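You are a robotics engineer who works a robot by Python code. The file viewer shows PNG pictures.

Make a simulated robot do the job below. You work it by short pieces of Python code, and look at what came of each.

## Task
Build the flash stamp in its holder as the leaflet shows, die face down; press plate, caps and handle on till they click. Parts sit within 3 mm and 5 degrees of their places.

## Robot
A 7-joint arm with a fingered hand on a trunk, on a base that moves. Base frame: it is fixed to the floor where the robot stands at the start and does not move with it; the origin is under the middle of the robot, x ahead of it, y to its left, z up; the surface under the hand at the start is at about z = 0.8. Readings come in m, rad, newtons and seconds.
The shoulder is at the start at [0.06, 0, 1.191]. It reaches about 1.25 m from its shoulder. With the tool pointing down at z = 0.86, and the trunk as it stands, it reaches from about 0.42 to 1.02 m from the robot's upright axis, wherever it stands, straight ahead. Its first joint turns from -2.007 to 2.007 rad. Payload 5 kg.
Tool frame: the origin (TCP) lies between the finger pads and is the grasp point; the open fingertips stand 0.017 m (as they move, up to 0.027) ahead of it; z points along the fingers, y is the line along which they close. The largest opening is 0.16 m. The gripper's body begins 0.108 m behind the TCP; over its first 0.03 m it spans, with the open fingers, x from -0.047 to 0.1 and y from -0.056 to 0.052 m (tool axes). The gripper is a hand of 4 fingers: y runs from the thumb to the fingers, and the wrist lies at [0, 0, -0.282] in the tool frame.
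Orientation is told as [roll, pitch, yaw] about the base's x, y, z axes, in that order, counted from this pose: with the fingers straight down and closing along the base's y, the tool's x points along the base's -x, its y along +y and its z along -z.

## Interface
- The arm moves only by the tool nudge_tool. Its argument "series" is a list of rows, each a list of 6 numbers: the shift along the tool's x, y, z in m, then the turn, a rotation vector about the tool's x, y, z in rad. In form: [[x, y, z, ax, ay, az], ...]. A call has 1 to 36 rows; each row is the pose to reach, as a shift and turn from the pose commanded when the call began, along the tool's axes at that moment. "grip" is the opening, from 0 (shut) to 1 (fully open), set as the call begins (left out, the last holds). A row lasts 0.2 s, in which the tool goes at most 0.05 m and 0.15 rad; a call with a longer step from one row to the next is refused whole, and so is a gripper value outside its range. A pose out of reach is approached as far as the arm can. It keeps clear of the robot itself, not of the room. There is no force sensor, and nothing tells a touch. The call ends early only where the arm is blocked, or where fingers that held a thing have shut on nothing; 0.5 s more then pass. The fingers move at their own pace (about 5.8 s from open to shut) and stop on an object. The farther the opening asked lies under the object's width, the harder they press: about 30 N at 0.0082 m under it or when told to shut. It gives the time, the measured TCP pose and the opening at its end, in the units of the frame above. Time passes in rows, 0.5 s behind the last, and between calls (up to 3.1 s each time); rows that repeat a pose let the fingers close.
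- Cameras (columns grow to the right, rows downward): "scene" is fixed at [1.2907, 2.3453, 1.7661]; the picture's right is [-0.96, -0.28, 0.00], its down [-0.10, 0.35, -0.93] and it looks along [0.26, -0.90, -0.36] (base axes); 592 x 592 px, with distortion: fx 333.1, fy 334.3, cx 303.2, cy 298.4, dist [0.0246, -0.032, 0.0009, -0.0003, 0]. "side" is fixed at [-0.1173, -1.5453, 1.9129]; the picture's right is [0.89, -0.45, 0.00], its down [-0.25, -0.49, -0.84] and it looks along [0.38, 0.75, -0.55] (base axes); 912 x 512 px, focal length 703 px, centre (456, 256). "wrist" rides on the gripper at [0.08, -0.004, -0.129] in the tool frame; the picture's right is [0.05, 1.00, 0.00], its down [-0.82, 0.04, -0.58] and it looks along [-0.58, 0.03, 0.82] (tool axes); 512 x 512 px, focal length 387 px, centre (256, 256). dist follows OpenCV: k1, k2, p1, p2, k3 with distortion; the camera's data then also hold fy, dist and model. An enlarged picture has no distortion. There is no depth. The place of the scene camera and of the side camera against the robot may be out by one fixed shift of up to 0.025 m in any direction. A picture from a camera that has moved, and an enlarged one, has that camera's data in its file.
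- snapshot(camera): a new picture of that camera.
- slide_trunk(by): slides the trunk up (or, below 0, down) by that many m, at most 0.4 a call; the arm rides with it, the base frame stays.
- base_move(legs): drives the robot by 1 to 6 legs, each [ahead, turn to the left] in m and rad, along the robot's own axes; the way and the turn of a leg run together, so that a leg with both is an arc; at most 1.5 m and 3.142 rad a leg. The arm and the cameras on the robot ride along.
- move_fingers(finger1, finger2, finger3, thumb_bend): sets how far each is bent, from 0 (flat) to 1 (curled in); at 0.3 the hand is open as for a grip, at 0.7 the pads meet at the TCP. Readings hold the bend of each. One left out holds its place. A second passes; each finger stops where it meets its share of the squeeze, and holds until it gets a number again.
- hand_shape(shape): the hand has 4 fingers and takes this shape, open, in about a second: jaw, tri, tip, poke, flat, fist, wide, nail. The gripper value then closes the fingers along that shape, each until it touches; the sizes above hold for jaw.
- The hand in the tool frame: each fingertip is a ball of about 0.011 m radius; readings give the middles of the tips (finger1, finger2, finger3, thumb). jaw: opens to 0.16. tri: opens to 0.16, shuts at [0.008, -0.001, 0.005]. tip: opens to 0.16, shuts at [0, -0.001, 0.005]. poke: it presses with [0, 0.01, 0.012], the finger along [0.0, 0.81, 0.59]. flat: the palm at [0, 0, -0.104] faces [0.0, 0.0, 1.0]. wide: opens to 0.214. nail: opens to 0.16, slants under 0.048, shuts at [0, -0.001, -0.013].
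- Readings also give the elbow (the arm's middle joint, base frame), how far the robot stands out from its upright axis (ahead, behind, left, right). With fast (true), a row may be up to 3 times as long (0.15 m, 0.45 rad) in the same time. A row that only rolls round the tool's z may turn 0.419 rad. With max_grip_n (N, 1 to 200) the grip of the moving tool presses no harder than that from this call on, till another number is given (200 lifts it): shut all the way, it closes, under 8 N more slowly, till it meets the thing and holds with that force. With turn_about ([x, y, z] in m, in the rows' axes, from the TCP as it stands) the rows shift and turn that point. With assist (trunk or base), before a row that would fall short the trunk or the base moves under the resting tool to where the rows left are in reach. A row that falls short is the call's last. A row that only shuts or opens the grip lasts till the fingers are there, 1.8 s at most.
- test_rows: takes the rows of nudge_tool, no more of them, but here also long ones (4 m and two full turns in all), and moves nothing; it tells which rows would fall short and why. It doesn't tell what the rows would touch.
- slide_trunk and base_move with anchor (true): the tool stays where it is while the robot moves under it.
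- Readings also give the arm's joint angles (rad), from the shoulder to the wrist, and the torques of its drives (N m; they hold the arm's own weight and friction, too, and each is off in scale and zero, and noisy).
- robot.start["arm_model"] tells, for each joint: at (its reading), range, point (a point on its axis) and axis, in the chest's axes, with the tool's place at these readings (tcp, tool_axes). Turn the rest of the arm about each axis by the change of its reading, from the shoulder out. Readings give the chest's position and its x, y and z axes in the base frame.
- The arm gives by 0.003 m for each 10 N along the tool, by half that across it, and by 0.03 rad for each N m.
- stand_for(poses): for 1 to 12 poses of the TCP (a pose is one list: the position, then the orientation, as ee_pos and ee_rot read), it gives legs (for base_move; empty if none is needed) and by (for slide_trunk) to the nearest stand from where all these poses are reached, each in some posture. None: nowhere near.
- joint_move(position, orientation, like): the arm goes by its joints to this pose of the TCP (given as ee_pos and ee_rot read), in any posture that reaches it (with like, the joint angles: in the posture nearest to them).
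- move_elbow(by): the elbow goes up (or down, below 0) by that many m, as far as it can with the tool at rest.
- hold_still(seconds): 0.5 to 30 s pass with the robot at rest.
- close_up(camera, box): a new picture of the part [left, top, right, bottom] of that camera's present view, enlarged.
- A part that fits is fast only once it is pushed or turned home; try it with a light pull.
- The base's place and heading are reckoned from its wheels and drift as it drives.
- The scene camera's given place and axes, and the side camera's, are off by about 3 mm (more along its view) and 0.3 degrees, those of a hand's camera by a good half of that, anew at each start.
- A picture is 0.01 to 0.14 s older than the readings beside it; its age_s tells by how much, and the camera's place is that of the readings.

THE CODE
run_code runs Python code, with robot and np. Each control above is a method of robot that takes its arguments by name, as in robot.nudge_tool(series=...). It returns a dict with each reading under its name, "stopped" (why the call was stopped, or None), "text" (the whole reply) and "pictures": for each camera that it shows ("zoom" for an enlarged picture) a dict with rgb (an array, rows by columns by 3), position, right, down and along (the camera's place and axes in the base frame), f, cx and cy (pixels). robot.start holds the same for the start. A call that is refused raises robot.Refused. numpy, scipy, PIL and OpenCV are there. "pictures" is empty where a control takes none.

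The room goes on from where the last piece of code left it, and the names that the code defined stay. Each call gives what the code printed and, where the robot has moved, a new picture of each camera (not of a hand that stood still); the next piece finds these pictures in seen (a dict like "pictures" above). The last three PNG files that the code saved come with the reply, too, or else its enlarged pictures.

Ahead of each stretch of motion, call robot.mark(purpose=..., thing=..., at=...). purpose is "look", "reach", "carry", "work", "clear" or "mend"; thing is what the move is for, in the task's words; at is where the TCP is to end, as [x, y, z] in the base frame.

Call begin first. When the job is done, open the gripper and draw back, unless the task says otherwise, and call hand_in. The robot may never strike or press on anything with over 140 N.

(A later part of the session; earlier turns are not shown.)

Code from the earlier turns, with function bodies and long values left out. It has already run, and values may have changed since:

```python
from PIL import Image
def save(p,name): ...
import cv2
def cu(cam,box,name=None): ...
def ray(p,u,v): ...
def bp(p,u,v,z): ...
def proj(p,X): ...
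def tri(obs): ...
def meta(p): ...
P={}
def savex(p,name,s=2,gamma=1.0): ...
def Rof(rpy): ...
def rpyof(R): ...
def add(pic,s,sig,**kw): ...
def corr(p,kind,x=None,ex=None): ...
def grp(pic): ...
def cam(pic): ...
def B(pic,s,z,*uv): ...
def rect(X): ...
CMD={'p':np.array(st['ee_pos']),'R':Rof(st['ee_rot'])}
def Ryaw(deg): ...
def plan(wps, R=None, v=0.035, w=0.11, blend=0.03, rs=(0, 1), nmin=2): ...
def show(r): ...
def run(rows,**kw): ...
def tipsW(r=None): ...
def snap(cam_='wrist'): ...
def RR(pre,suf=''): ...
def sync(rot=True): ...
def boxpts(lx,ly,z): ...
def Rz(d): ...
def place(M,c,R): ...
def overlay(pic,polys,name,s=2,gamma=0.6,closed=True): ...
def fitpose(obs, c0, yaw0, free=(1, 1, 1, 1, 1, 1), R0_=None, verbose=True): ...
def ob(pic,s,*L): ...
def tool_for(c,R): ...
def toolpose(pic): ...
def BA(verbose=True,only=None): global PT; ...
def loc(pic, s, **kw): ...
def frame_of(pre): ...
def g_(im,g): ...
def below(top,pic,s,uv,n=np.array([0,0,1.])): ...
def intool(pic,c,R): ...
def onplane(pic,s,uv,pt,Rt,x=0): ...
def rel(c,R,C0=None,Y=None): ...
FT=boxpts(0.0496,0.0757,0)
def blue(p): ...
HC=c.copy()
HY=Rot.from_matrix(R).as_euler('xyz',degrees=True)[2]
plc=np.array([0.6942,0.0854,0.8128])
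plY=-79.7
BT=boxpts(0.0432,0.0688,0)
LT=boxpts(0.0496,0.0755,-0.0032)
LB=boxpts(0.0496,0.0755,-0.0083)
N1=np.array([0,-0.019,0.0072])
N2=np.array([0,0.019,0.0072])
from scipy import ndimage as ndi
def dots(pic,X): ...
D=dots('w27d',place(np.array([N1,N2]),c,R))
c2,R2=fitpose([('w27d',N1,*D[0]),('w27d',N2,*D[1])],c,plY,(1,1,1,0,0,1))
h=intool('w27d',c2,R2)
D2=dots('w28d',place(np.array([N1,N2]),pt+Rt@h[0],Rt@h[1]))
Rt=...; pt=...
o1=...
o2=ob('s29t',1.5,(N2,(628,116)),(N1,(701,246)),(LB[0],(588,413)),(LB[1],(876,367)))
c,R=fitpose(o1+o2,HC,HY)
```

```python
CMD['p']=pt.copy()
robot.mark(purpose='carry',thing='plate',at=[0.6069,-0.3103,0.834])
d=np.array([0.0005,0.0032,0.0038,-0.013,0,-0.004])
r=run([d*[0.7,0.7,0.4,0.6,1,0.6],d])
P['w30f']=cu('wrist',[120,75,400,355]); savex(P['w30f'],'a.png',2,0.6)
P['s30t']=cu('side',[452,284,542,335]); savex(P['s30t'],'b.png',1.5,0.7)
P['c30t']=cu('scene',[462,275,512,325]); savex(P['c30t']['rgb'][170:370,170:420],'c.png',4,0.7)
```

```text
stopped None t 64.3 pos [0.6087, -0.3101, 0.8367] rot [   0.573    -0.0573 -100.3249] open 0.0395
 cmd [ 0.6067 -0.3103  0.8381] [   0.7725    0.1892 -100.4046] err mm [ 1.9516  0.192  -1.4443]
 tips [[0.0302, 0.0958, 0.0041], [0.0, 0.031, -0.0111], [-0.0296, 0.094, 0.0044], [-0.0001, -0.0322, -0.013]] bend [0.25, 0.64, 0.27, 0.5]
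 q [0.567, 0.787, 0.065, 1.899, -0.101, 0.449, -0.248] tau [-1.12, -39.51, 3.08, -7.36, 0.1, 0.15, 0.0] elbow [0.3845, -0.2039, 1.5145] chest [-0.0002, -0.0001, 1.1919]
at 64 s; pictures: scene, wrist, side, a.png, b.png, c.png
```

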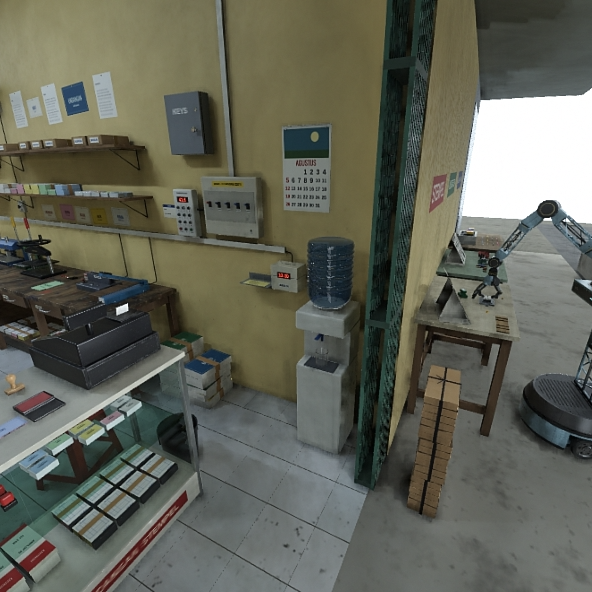

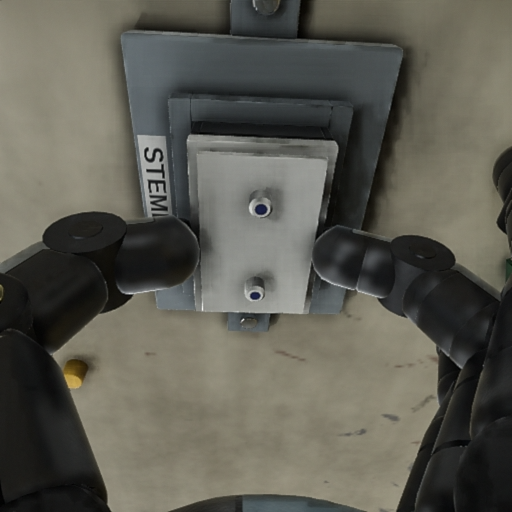

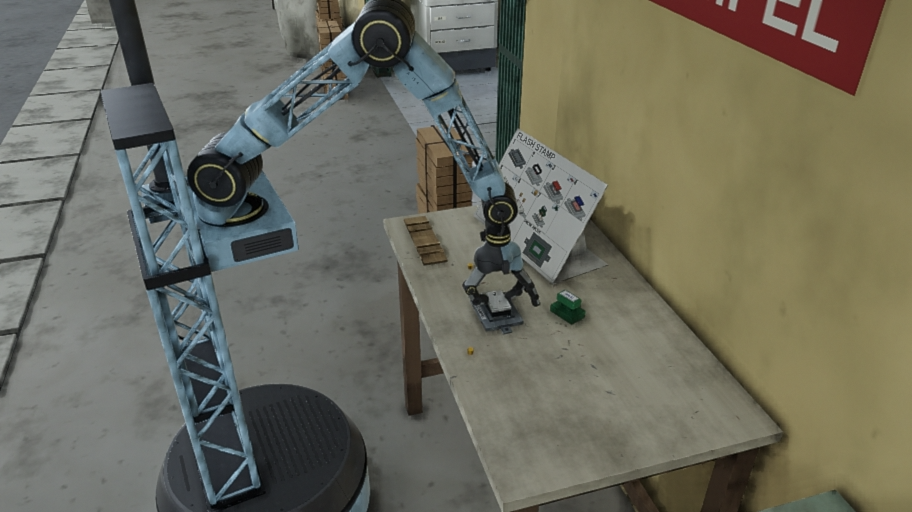

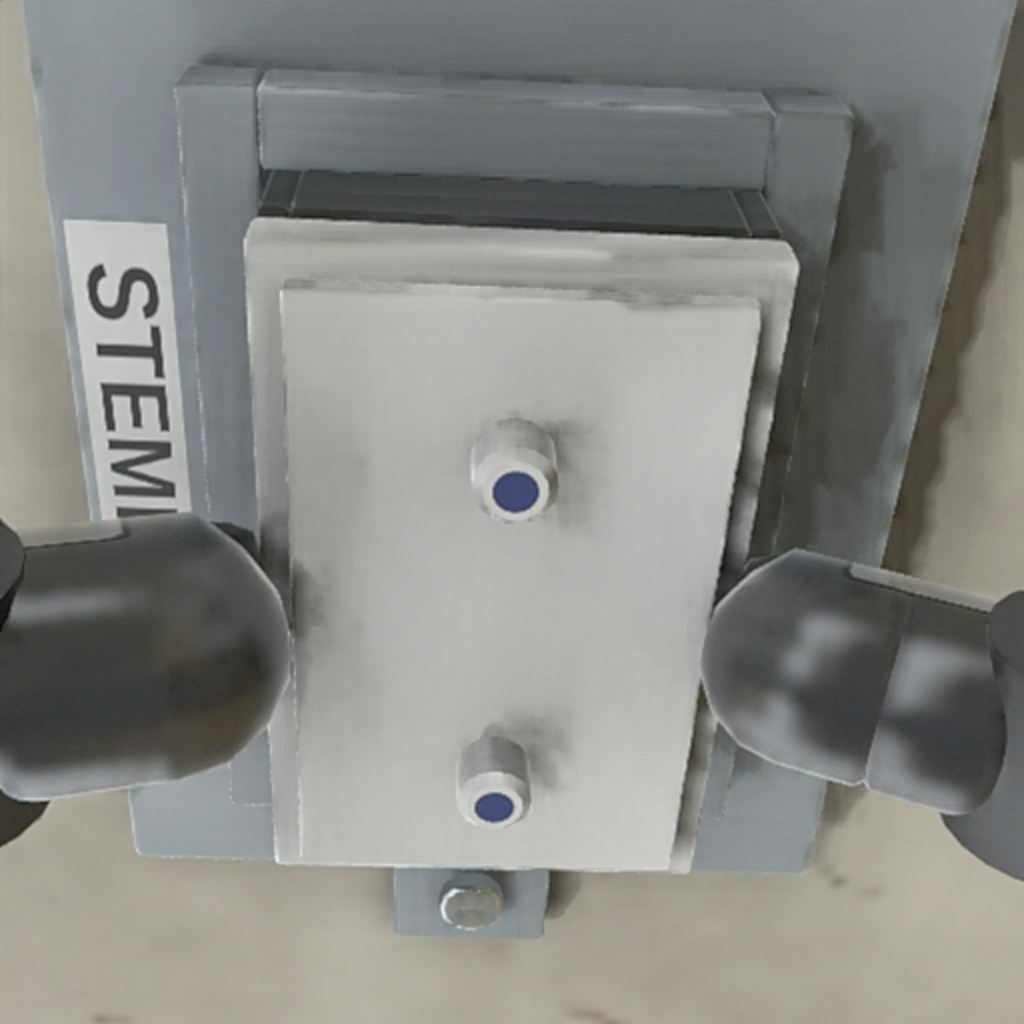

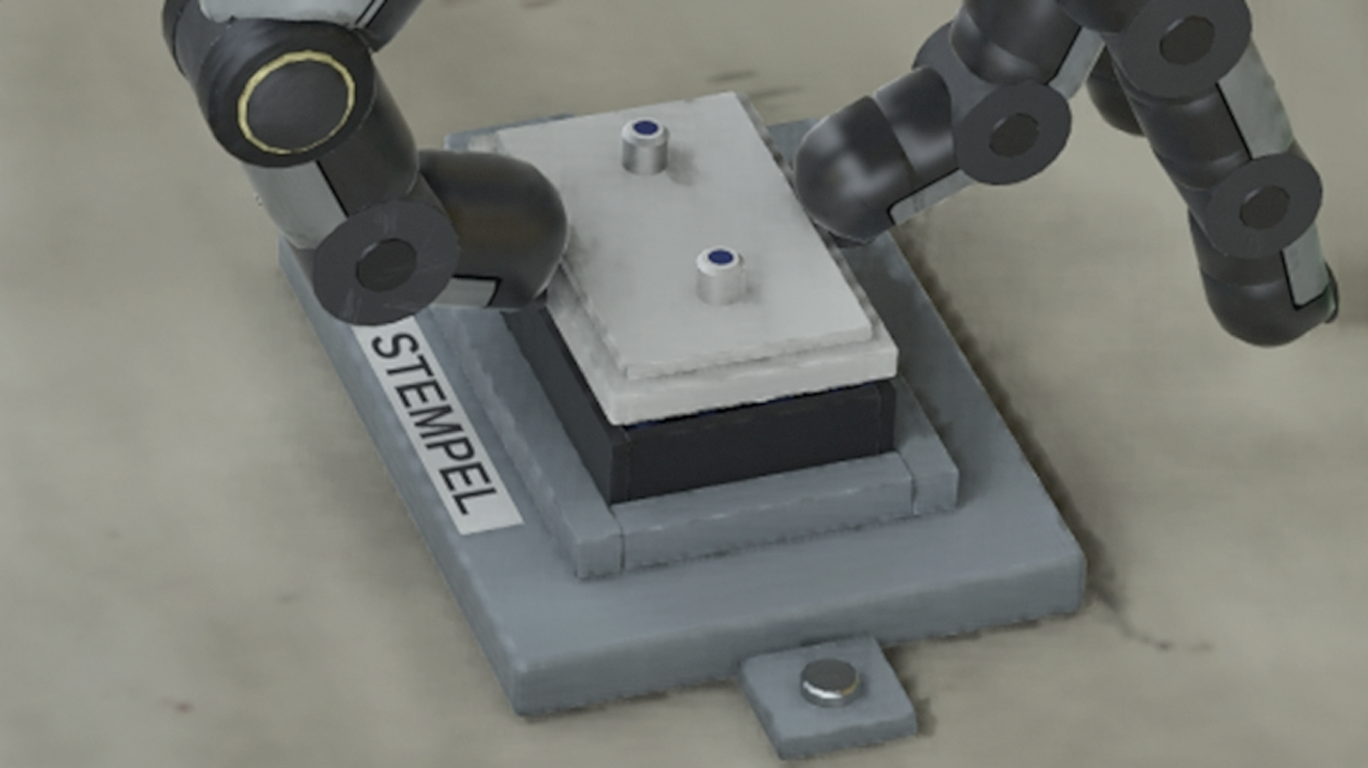

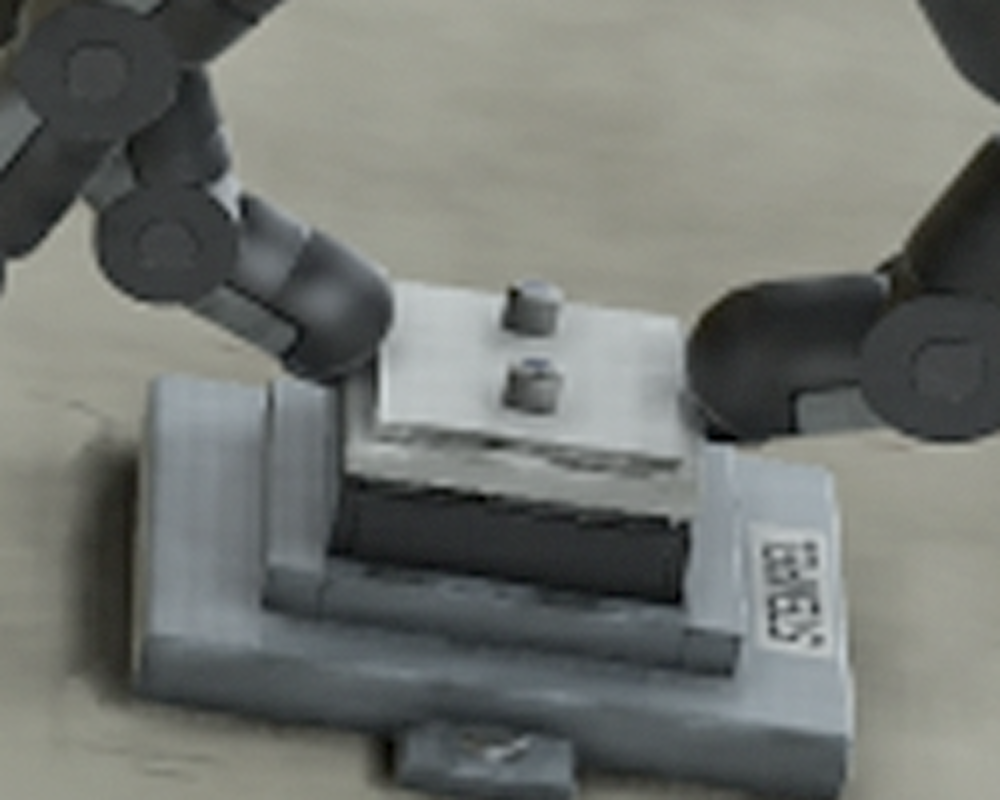

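```python
pt,Rt=loc('w30f',2,p_nr=(262,167),p_fr=(766,191),st3=(63,219),st4=(166,223),po_nl=(233,803),po_fl=(721,818),po_nr=(175,84),po_fr=(855,114),bolt1=(471,908))
def plate_obs(k): return ob(k,2,(BT[3],(279,290)),(BT[2],(761,309)),(BT[1],(672,872)),(BT[0],(303,862)),(LT[3],(243,236)),(LT[2],(800,262)),(LT[1],(691,874)),(LT[0],(276,863)),(N2,(516,492)),(N1,(494,807)))
o2=ob('s30t',1.5,(N2,(646,128)),(N1,(721,257)),(LB[0],(610,426)),(LB[1],(897,376)))
c,R=fitpose(plate_obs('w30f')+o2,HC,HY);rel(c,R)
print('plug',1000*Rz(HY).T@(c+R@[0,0,-0.0115]-HC))
FM=boxpts(0.0496,0.0757,-0.0116)
for k in ['w29f','w30f']: print(k,proj(cam(k),place(FM,HC,HY))[2:]*2)
overlay('s30t',[place(FT,HC,HY),place(np.array([FT[0],FM[0]]),HC,HY),place(np.array([FT[1],FM[1]]),HC,HY)],'a.png',1.5)
```

```text
w30f ex [ 0.0005 -0.0004 -0.0003 -0.001  -0.0004  0.0008] res [-0.3  0.2 -1.2 -0.3  0.1 -0.4  0.1  0.1 -0.8  0.2  1.7 -0.2  0.6 -0.4
 -0.   0.7  0.1  0.2]
 tool [ 0.6075 -0.3093  0.8376] [   0.626    -0.1113 -100.3598]
fit c [ 0.608  -0.3101  0.8441] rpy [ -0.1798   0.5215 -10.382 ] res [ 0.1 -0.3  0.9  0.5 -1.1 -0.9 -0.8 -0.3  1.2  1.2 -1.2  0.3 -0.8 -0.7
  0.9 -0.1 -0.4 -0.3  0.2 -0.1 -0.4  0.3 -0.2  0.7  1.9 -1.3 -0.8 -1.5]
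  rel mm [ 0.5138  0.9472 12.0949] deg [-0.1798  0.5215  0.2336]
plug [0.4093 0.9107 0.5955]
w29f [[788.2516 174.9408]
 [310.7611 152.0032]]
w30f [[756.6782 202.7788]
 [269.9479 177.0426]]
at 64 s; pictures: a.png
```

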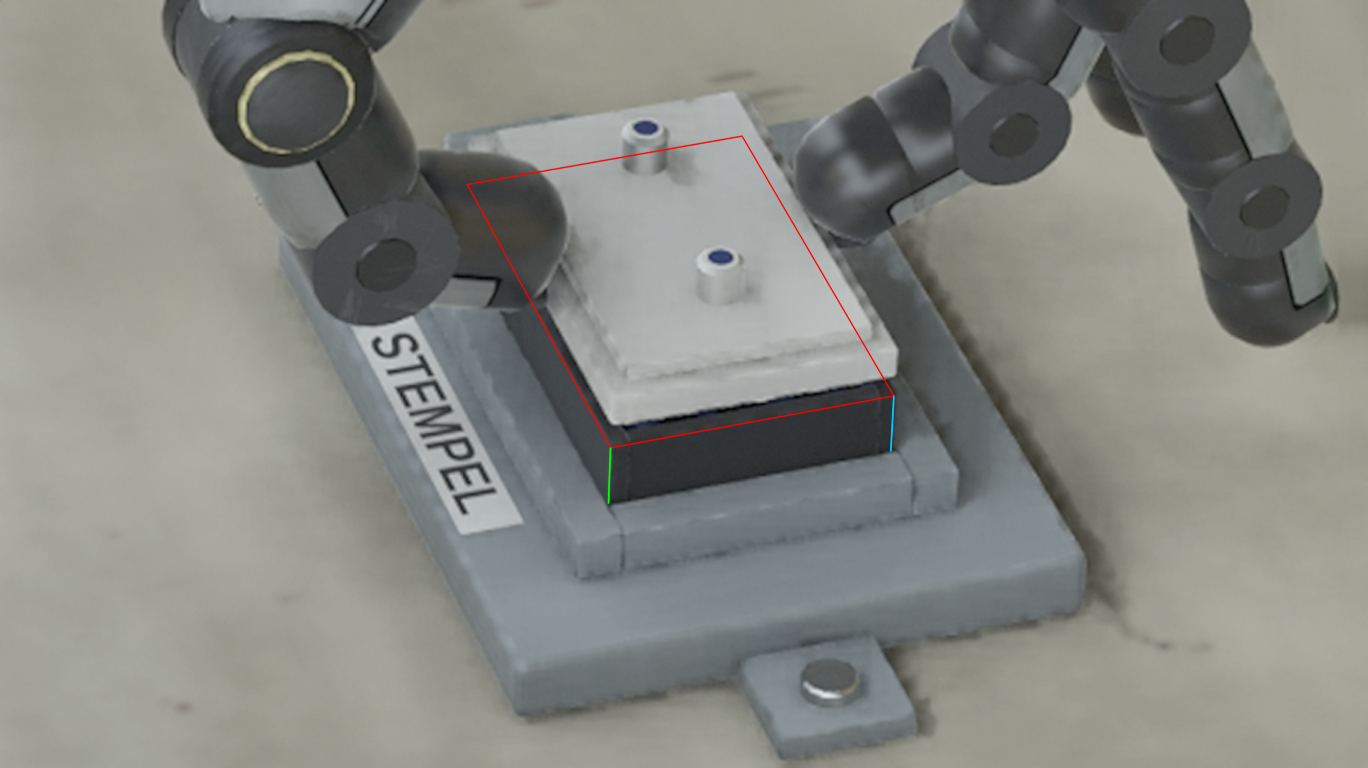

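```python
CMD['p']=pt.copy()
dx,dy=-0.0008,-0.0002
r=run([[dx,dy,0.0,0,0,0],[dx,dy,0.001,0,0,0],[dx,dy,0.0027,0,0,0],[dx,dy,0.0043,0,0,0]])
def look(n,gam=0.65):
    P[f'w{n}f']=cu('wrist',[120,75,400,355]); savex(P[f'w{n}f'],'a.png',2,gam)
    P[f's{n}t']=cu('side',[452,284,542,335]); savex(P[f's{n}t'],'b.png',1.5,gam)
    P[f'c{n}t']=cu('scene',[462,275,512,325]); savex(P[f'c{n}t']['rgb'][170:370,170:420],'c.png',4,gam)
look(31)
```

```text
stopped None t 65.3 pos [0.6072, -0.311, 0.8351] rot [   0.6875   -0.0573 -100.3249] open 0.0395
 cmd [ 0.6072 -0.3101  0.8333] [   0.7725    0.1892 -100.4046] err mm [-0.0374 -0.9297  1.7699]
 tips [[0.0302, 0.0958, 0.0041], [0.0, 0.031, -0.0111], [-0.0296, 0.094, 0.0044], [-0.0001, -0.0322, -0.013]] bend [0.25, 0.64, 0.27, 0.5]
 q [0.569, 0.791, 0.065, 1.895, -0.103, 0.445, -0.25] tau [-0.26, -38.52, 3.61, -6.37, 0.13, -0.22, 0.02] elbow [0.3831, -0.2064, 1.5119] chest [-0.0004, -0.0001, 1.1919]
at 65 s; pictures: scene, wrist, side, a.png, b.png, c.png
```

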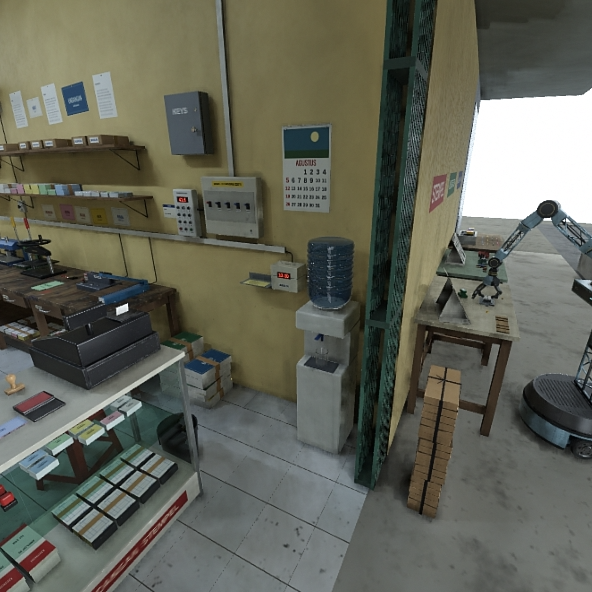

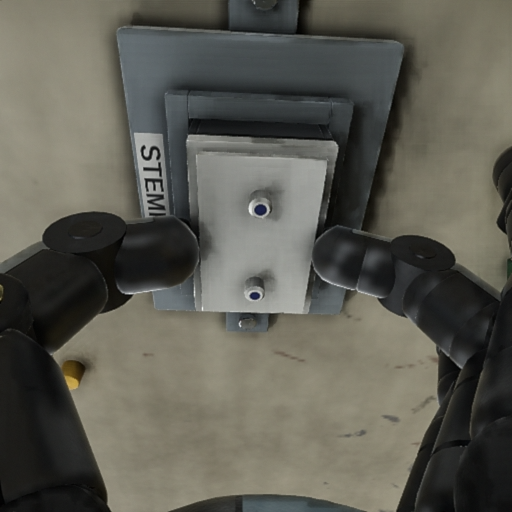

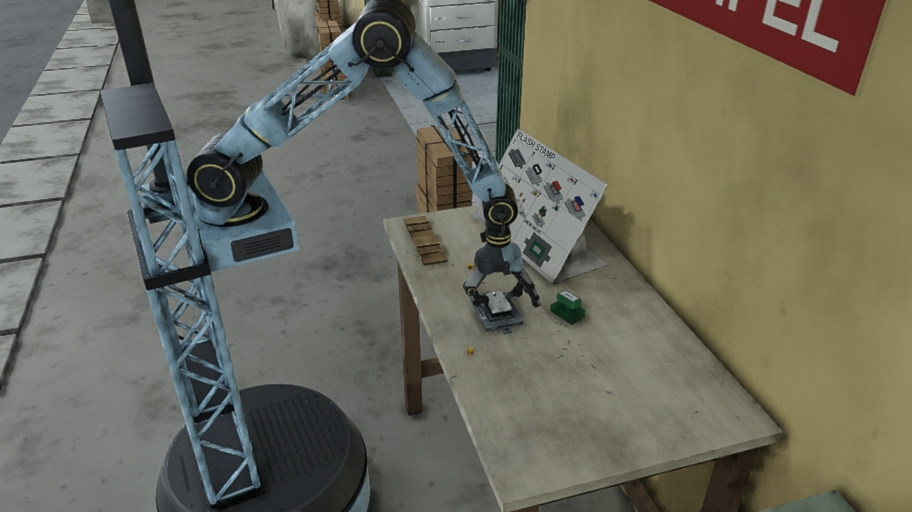

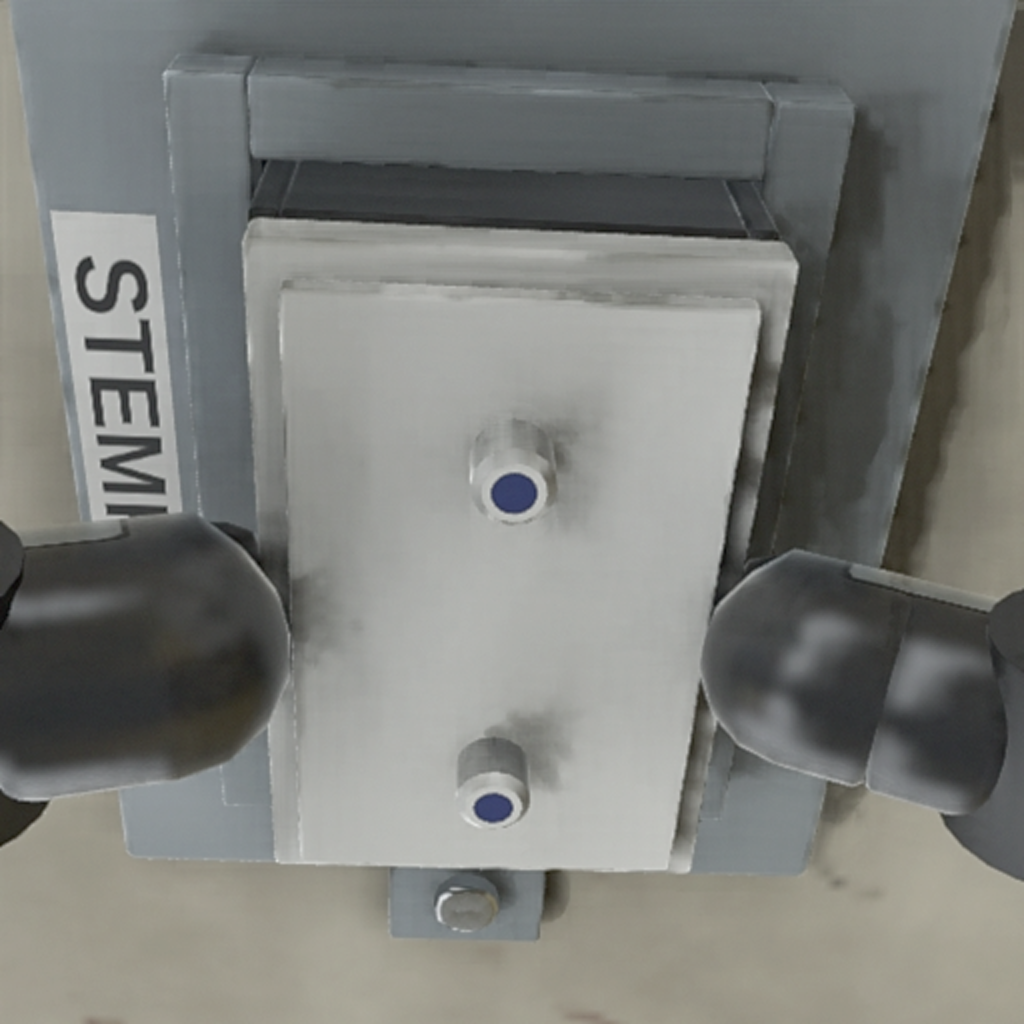

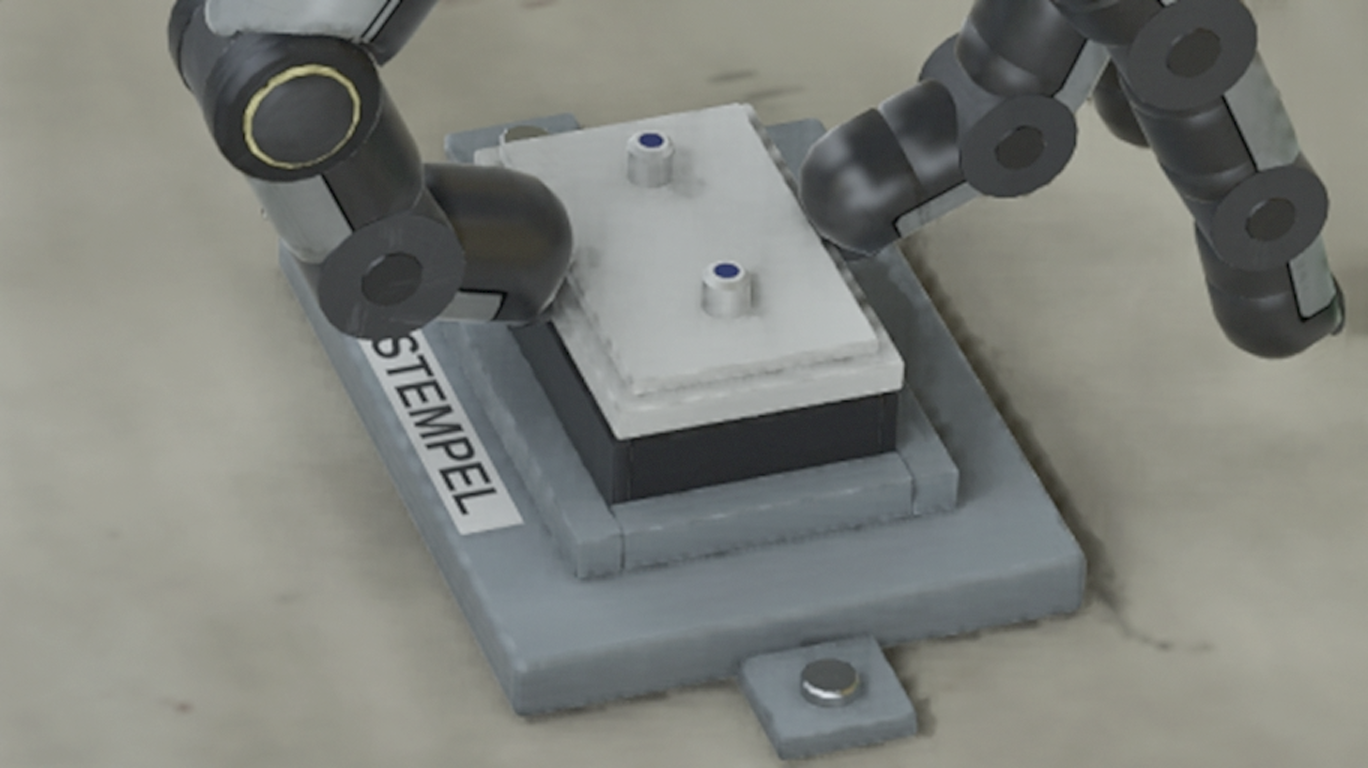

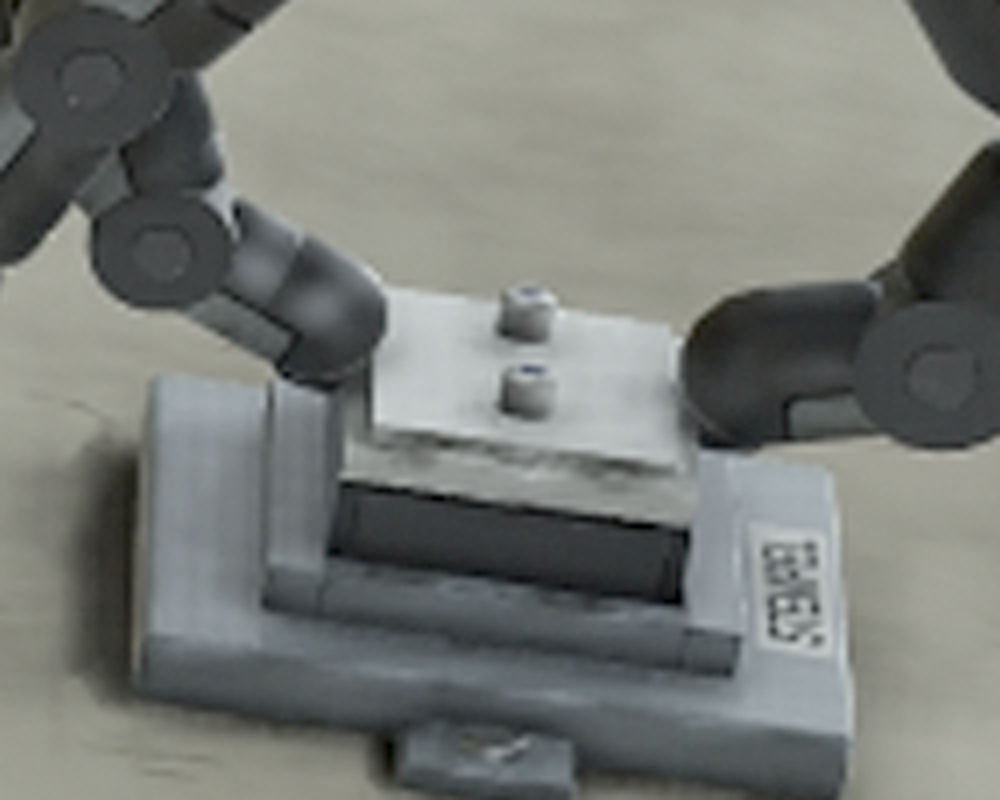

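```python
pt,Rt=loc('w31f',2,p_nr=(251,156),p_fr=(763,180),st3=(50,210),st4=(155,214),po_nl=(226,804),po_fl=(719,819),po_nr=(162,71),po_fr=(856,103),bolt1=(466,910))
o2=ob('s31t',1.5,(N2,(651,140)),(N1,(727,271)),(LB[0],(617,440)),(LB[1],(903,389)))
c,R=fitpose([(a,b,u-0.7,v+0.3) for a,b,u,v in plate_obs('w31f')]+o2,HC,HY);rel(c,R)
print('plug',1000*Rz(HY).T@(c+R@[0,0,-0.0115]-HC))
P['s31n']=cu('side',[480,305,520,327]); savex(P['s31n'],'b.png',1.5,0.5)
P['w31a']=cu('wrist',[170,100,256,186]);P['w31b']=cu('wrist',[270,100,356,186])
Image.fromarray(cv2.resize(g_(np.hstack([P['w31a']['rgb'],P['w31b']['rgb']]),0.45),None,fx=1.5,fy=1.5,interpolation=cv2.INTER_CUBIC)).save('a.png')
```

```text
w31f ex [-0.0007  0.0007  0.0008 -0.0005  0.0005 -0.0003] res [-0.1  0.4 -0.4  0.1 -0.2 -0.5 -0.2  0.  -1.6  0.1  1.8 -0.3  0.8 -0.3
 -0.4  0.3  0.3  0.1]
 tool [ 0.6079 -0.311   0.8356] [   0.6854   -0.1165 -100.338 ]
fit c [ 0.6083 -0.3117  0.8423] rpy [ -0.0829   0.3983 -10.3497] res [-0.2 -0.3  1.1  0.5 -0.9 -0.8 -0.8 -0.4  0.9  1.1 -0.9  0.3 -0.5 -0.6
  0.9 -0.2 -0.5 -0.1  0.2  0.1  0.   1.  -0.2  0.4  1.4 -1.4 -0.7 -1.4]
  rel mm [ 1.0871 -0.5822 10.3213] deg [-0.0829  0.3983  0.2658]
plug [ 1.0073 -0.5992 -1.1784]
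at 65 s; pictures: b.png, a.png
```

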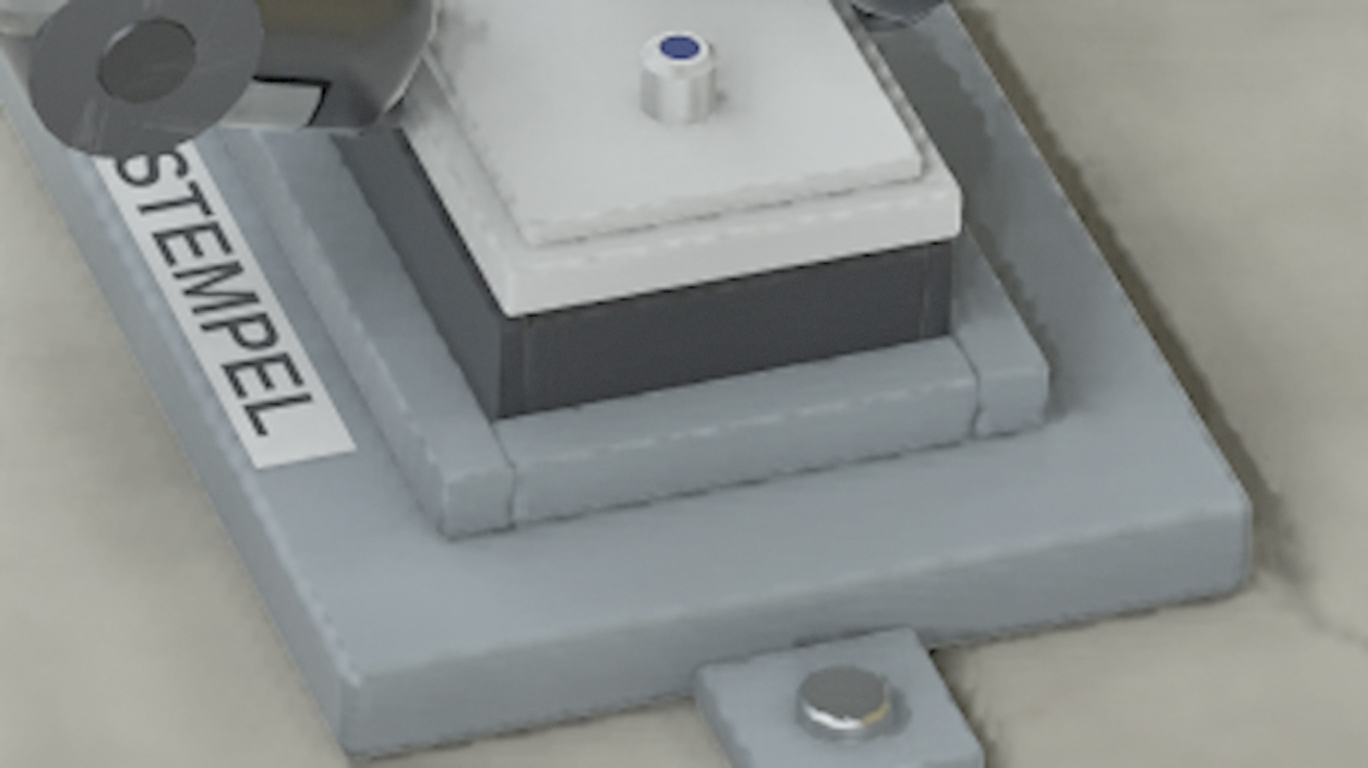

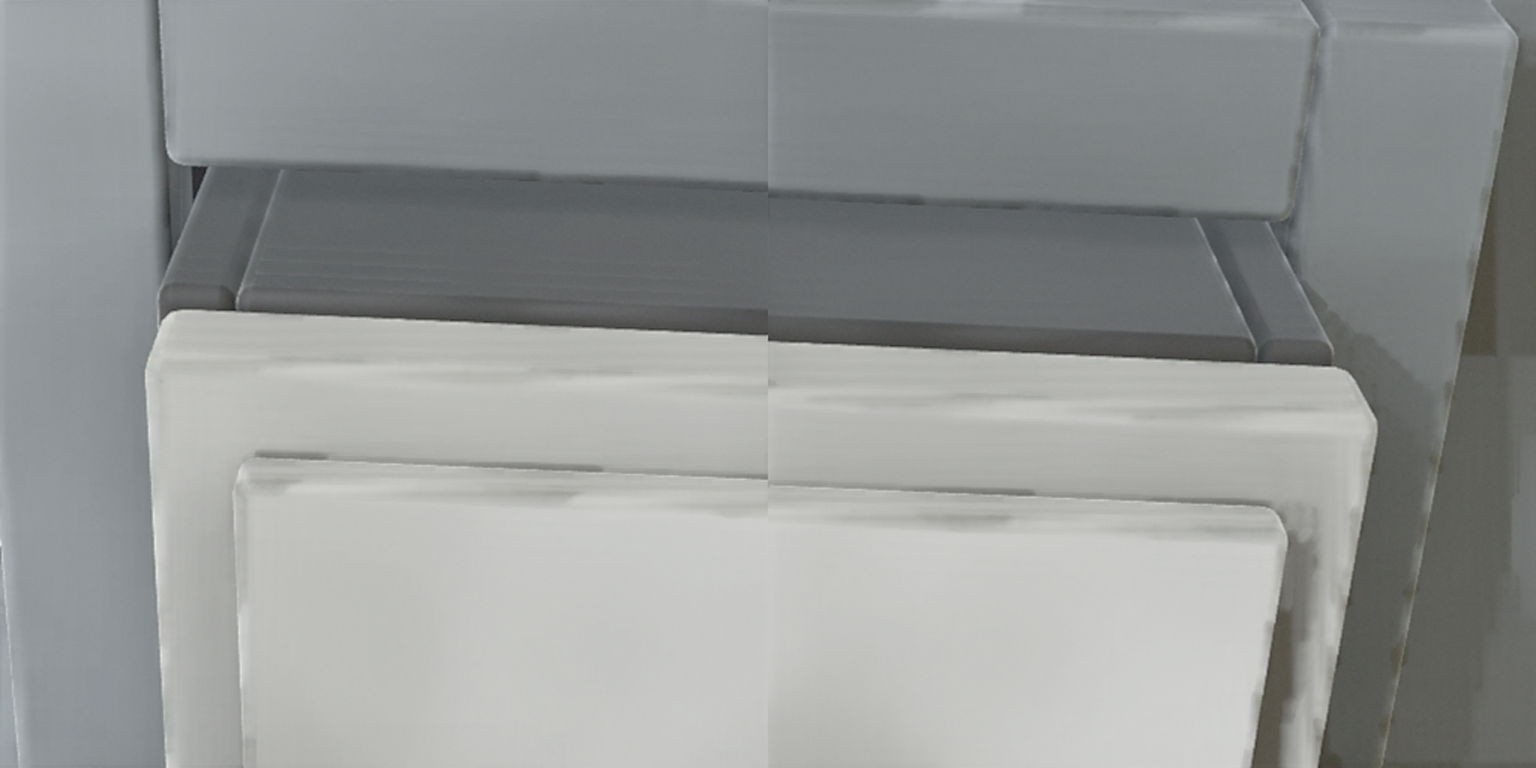

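```python
robot.mark(purpose='work',thing='plate',at=[0.607,-0.3103,0.8335])
dx,dy=0.0003,-0.0005
r=run([[dx,dy,0.001,0,0,0],[dx,dy,0.0025,0,0,0],[dx,dy,0.004,0,0,0],[dx,dy,0.0055,0,0,0]],grip=0.031/0.16,max_grip_n=18)
look(32)
```

```text
stopped None t 66.3 pos [0.608, -0.3119, 0.8331] rot [   0.8594   -0.1719 -100.3822] open 0.0394
 cmd [ 0.6069 -0.3097  0.8278] [   0.7725    0.1892 -100.4046] err mm [ 1.124  -2.2195  5.2752]
 tips [[0.0303, 0.0949, 0.0045], [0.0, 0.031, -0.0111], [-0.0301, 0.0944, 0.0036], [0.0, -0.0333, -0.0135]] bend [0.27, 0.64, 0.27, 0.5]
 q [0.569, 0.794, 0.065, 1.895, -0.103, 0.44, -0.25] tau [-1.07, -32.42, 2.52, -5.6, 0.11, -0.5, 0.02] elbow [0.3899, -0.2082, 1.5088] chest [-0.0008, 0.0001, 1.192]
at 66 s; pictures: scene, wrist, side, a.png, b.png, c.png
```

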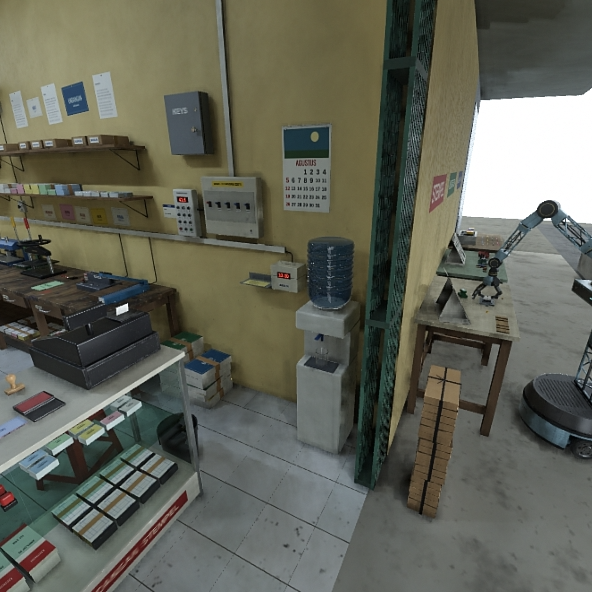

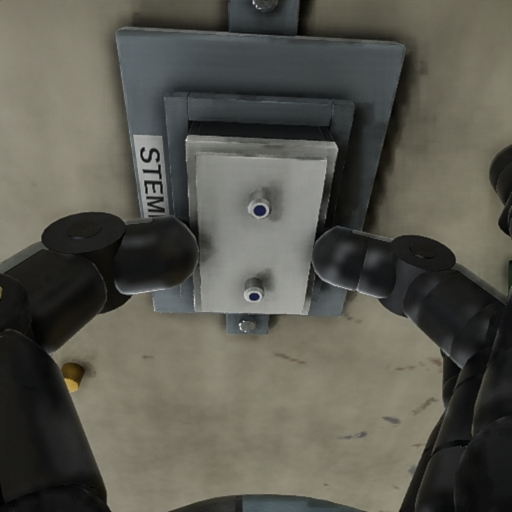

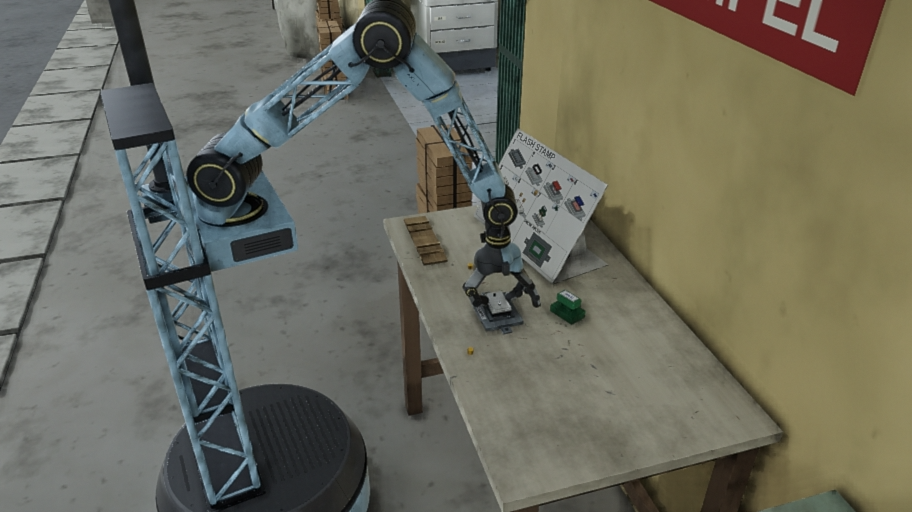

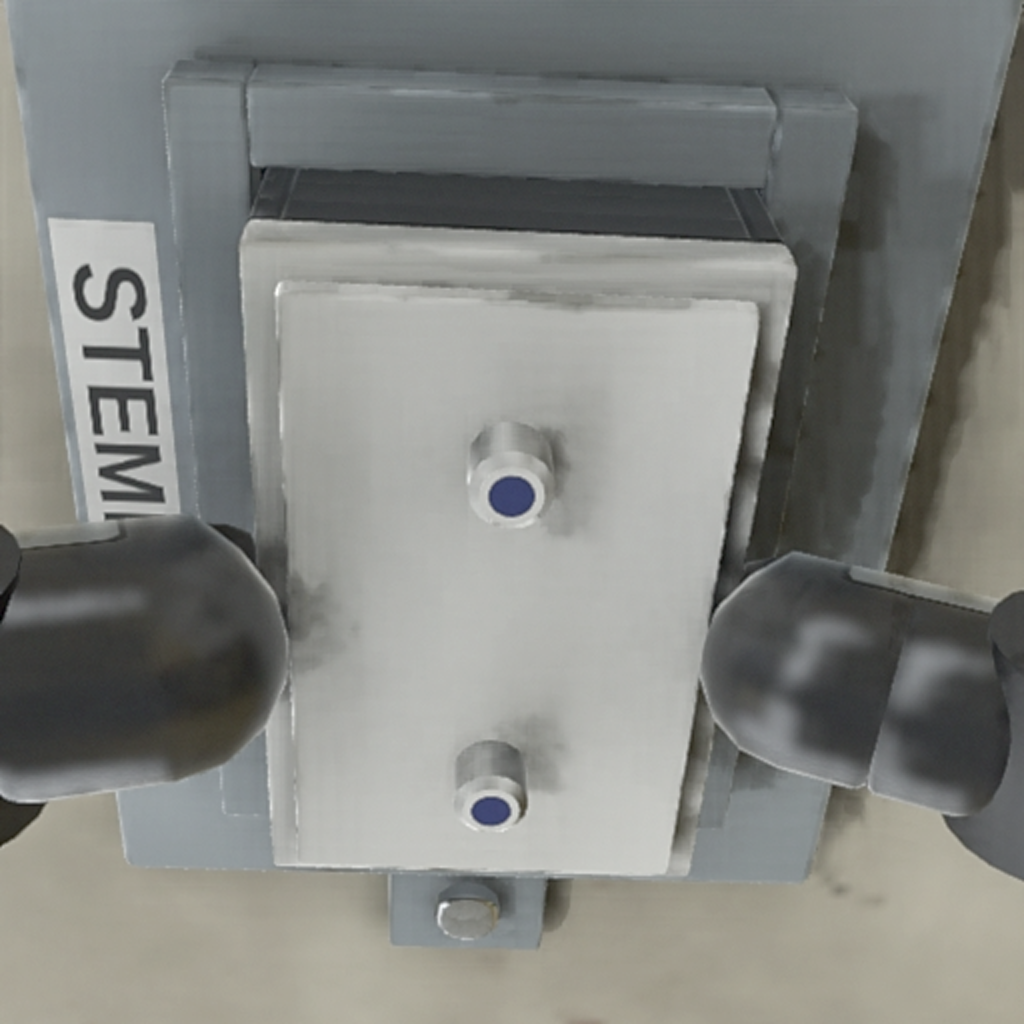

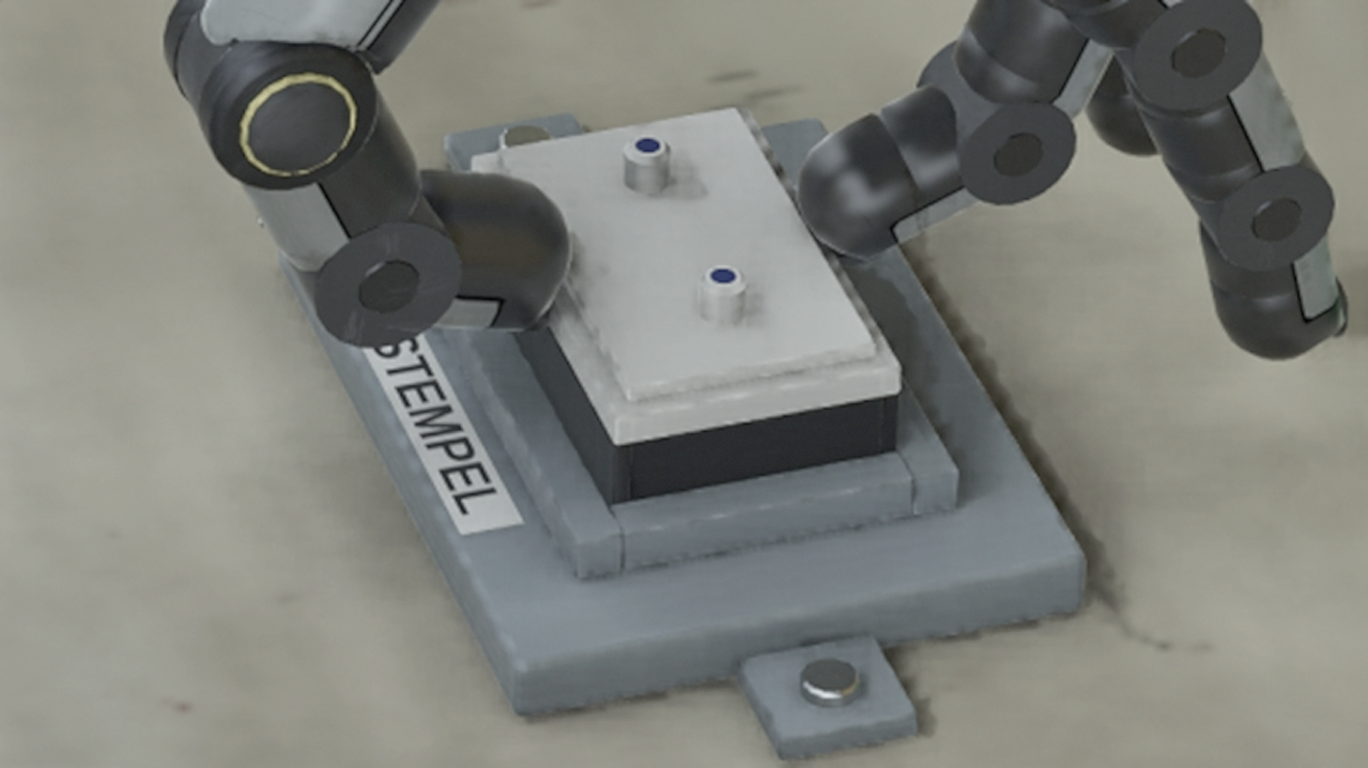

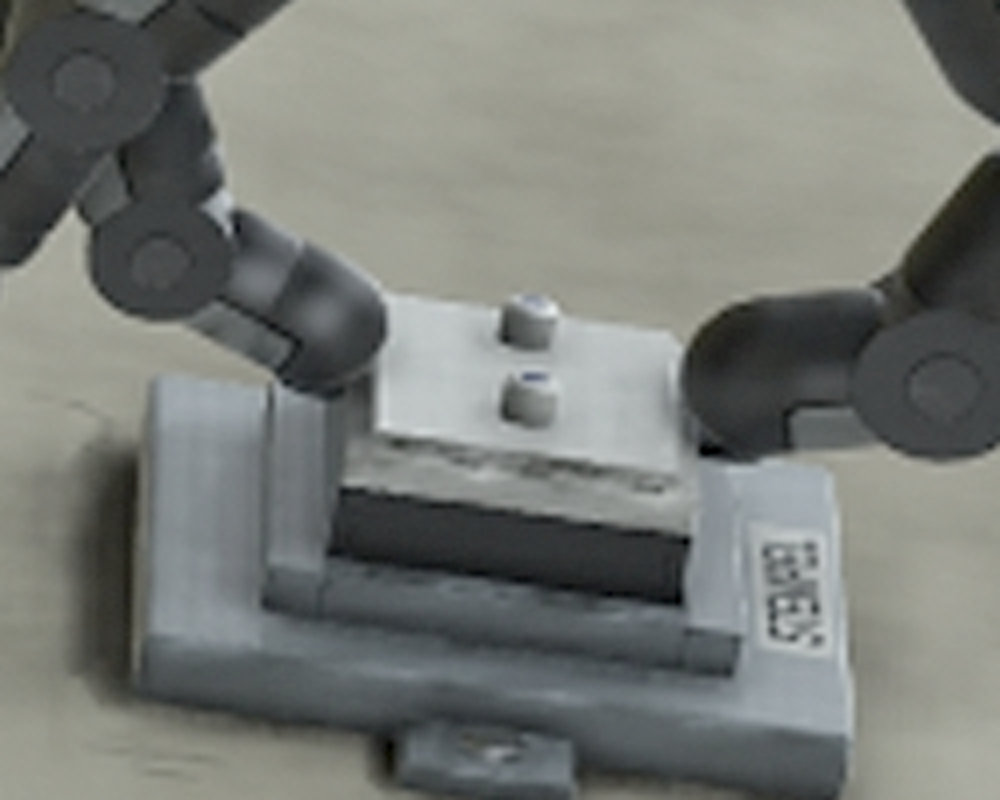

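```python
pt,Rt=loc('w32f',2,p_nr=(251,164),p_fr=(766,188),st3=(47,218),st4=(153,222),po_nl=(225,813),po_fl=(722,828),po_nr=(161,77),po_fr=(860,110),bolt1=(468,918))
def sdots(pic,X):
    a=P[pic]['rgb'].astype(float);out=[]
    m=(a[...,2]-a[...,0]>14)&(a[...,0]<70)&(a[...,2]-a[...,1]>10)
    lab,n=ndi.label(m);cs=np.array(ndi.center_of_mass(m,lab,range(1,n+1)))[:,::-1]+0.5;ar=ndi.sum(m,lab,range(1,n+1))
    cs=cs[(ar>40)&(ar<4000)]
    for uv in proj(cam(pic),X): out.append(cs[np.argmin(np.linalg.norm(cs-uv,axis=1))])
    return out
def nips(n):
    X=place(np.array([N1,N2]),HC+[0,0,0.009],HY);a=sdots(f'w{n}f',X);b=sdots(f's{n}t',X);print('side px',np.array(b).ravel()*1.5)
    out=[]
    for i in range(2):
        Y,e=tri([(cam(f'w{n}f'),*a[i]),(cam(f's{n}t'),*b[i])]);out.append(Y);print(' nip',Y,'rel',1000*Rz(HY).T@(Y-HC),np.round(1000*e[0],2))
    return out
nips(31);nips(32)
r=run([[0,0,0.002,0,0,0],[0,0,0.004,0,0,0],[0,0,0.006,0,0,0]])
look(33)
```

```text
w32f ex [-0.0003 -0.0002 -0.0005 -0.0003  0.0005 -0.0003] res [-0.3  0.2 -0.2 -0.2  0.2 -0.5  0.1 -0.1 -1.3  0.3  1.4 -0.6  0.7  0.4
 -0.3  0.3 -0.4  0.1]
 tool [ 0.6078 -0.3107  0.8341] [   0.8467   -0.1562 -100.3521]
side px [726.5764 270.7996 651.2332 140.3634]
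 nip [ 0.605  -0.3303  0.8497] rel [  1.2408 -19.5079  17.6653] 0.02
 nip [ 0.6118 -0.293   0.8497] rel [ 1.1012 18.434  17.7132] 0.03
side px [723.2185 276.065  647.9207 145.628 ]
 nip [ 0.6045 -0.3301  0.8486] rel [  0.7552 -19.352   16.5659] 0.03
 nip [ 0.6114 -0.2927  0.8486] rel [ 0.6199 18.6341 16.5706] 0.03
stopped None t 67.2 pos [0.6083, -0.3095, 0.832] rot [   0.974    -0.2292 -100.3822] open 0.0418
 cmd [ 0.607  -0.3097  0.8218] [   0.7725    0.1892 -100.4046] err mm [ 1.3408  0.1756 10.1746]
 tips [[0.0303, 0.0949, 0.0045], [-0.0003, 0.0327, -0.0132], [-0.0301, 0.0957, 0.0056], [0.0001, -0.0331, -0.0142]] bend [0.27, 0.64, 0.27, 0.5]
 q [0.567, 0.798, 0.063, 1.895, -0.103, 0.435, -0.248] tau [-1.64, -25.14, 3.35, -2.54, 0.22, -0.34, -0.04] elbow [0.3862, -0.2071, 1.5098] chest [-0.0008, 0.0005, 1.1915]
at 67 s; pictures: scene, wrist, side, a.png, b.png, c.png
```

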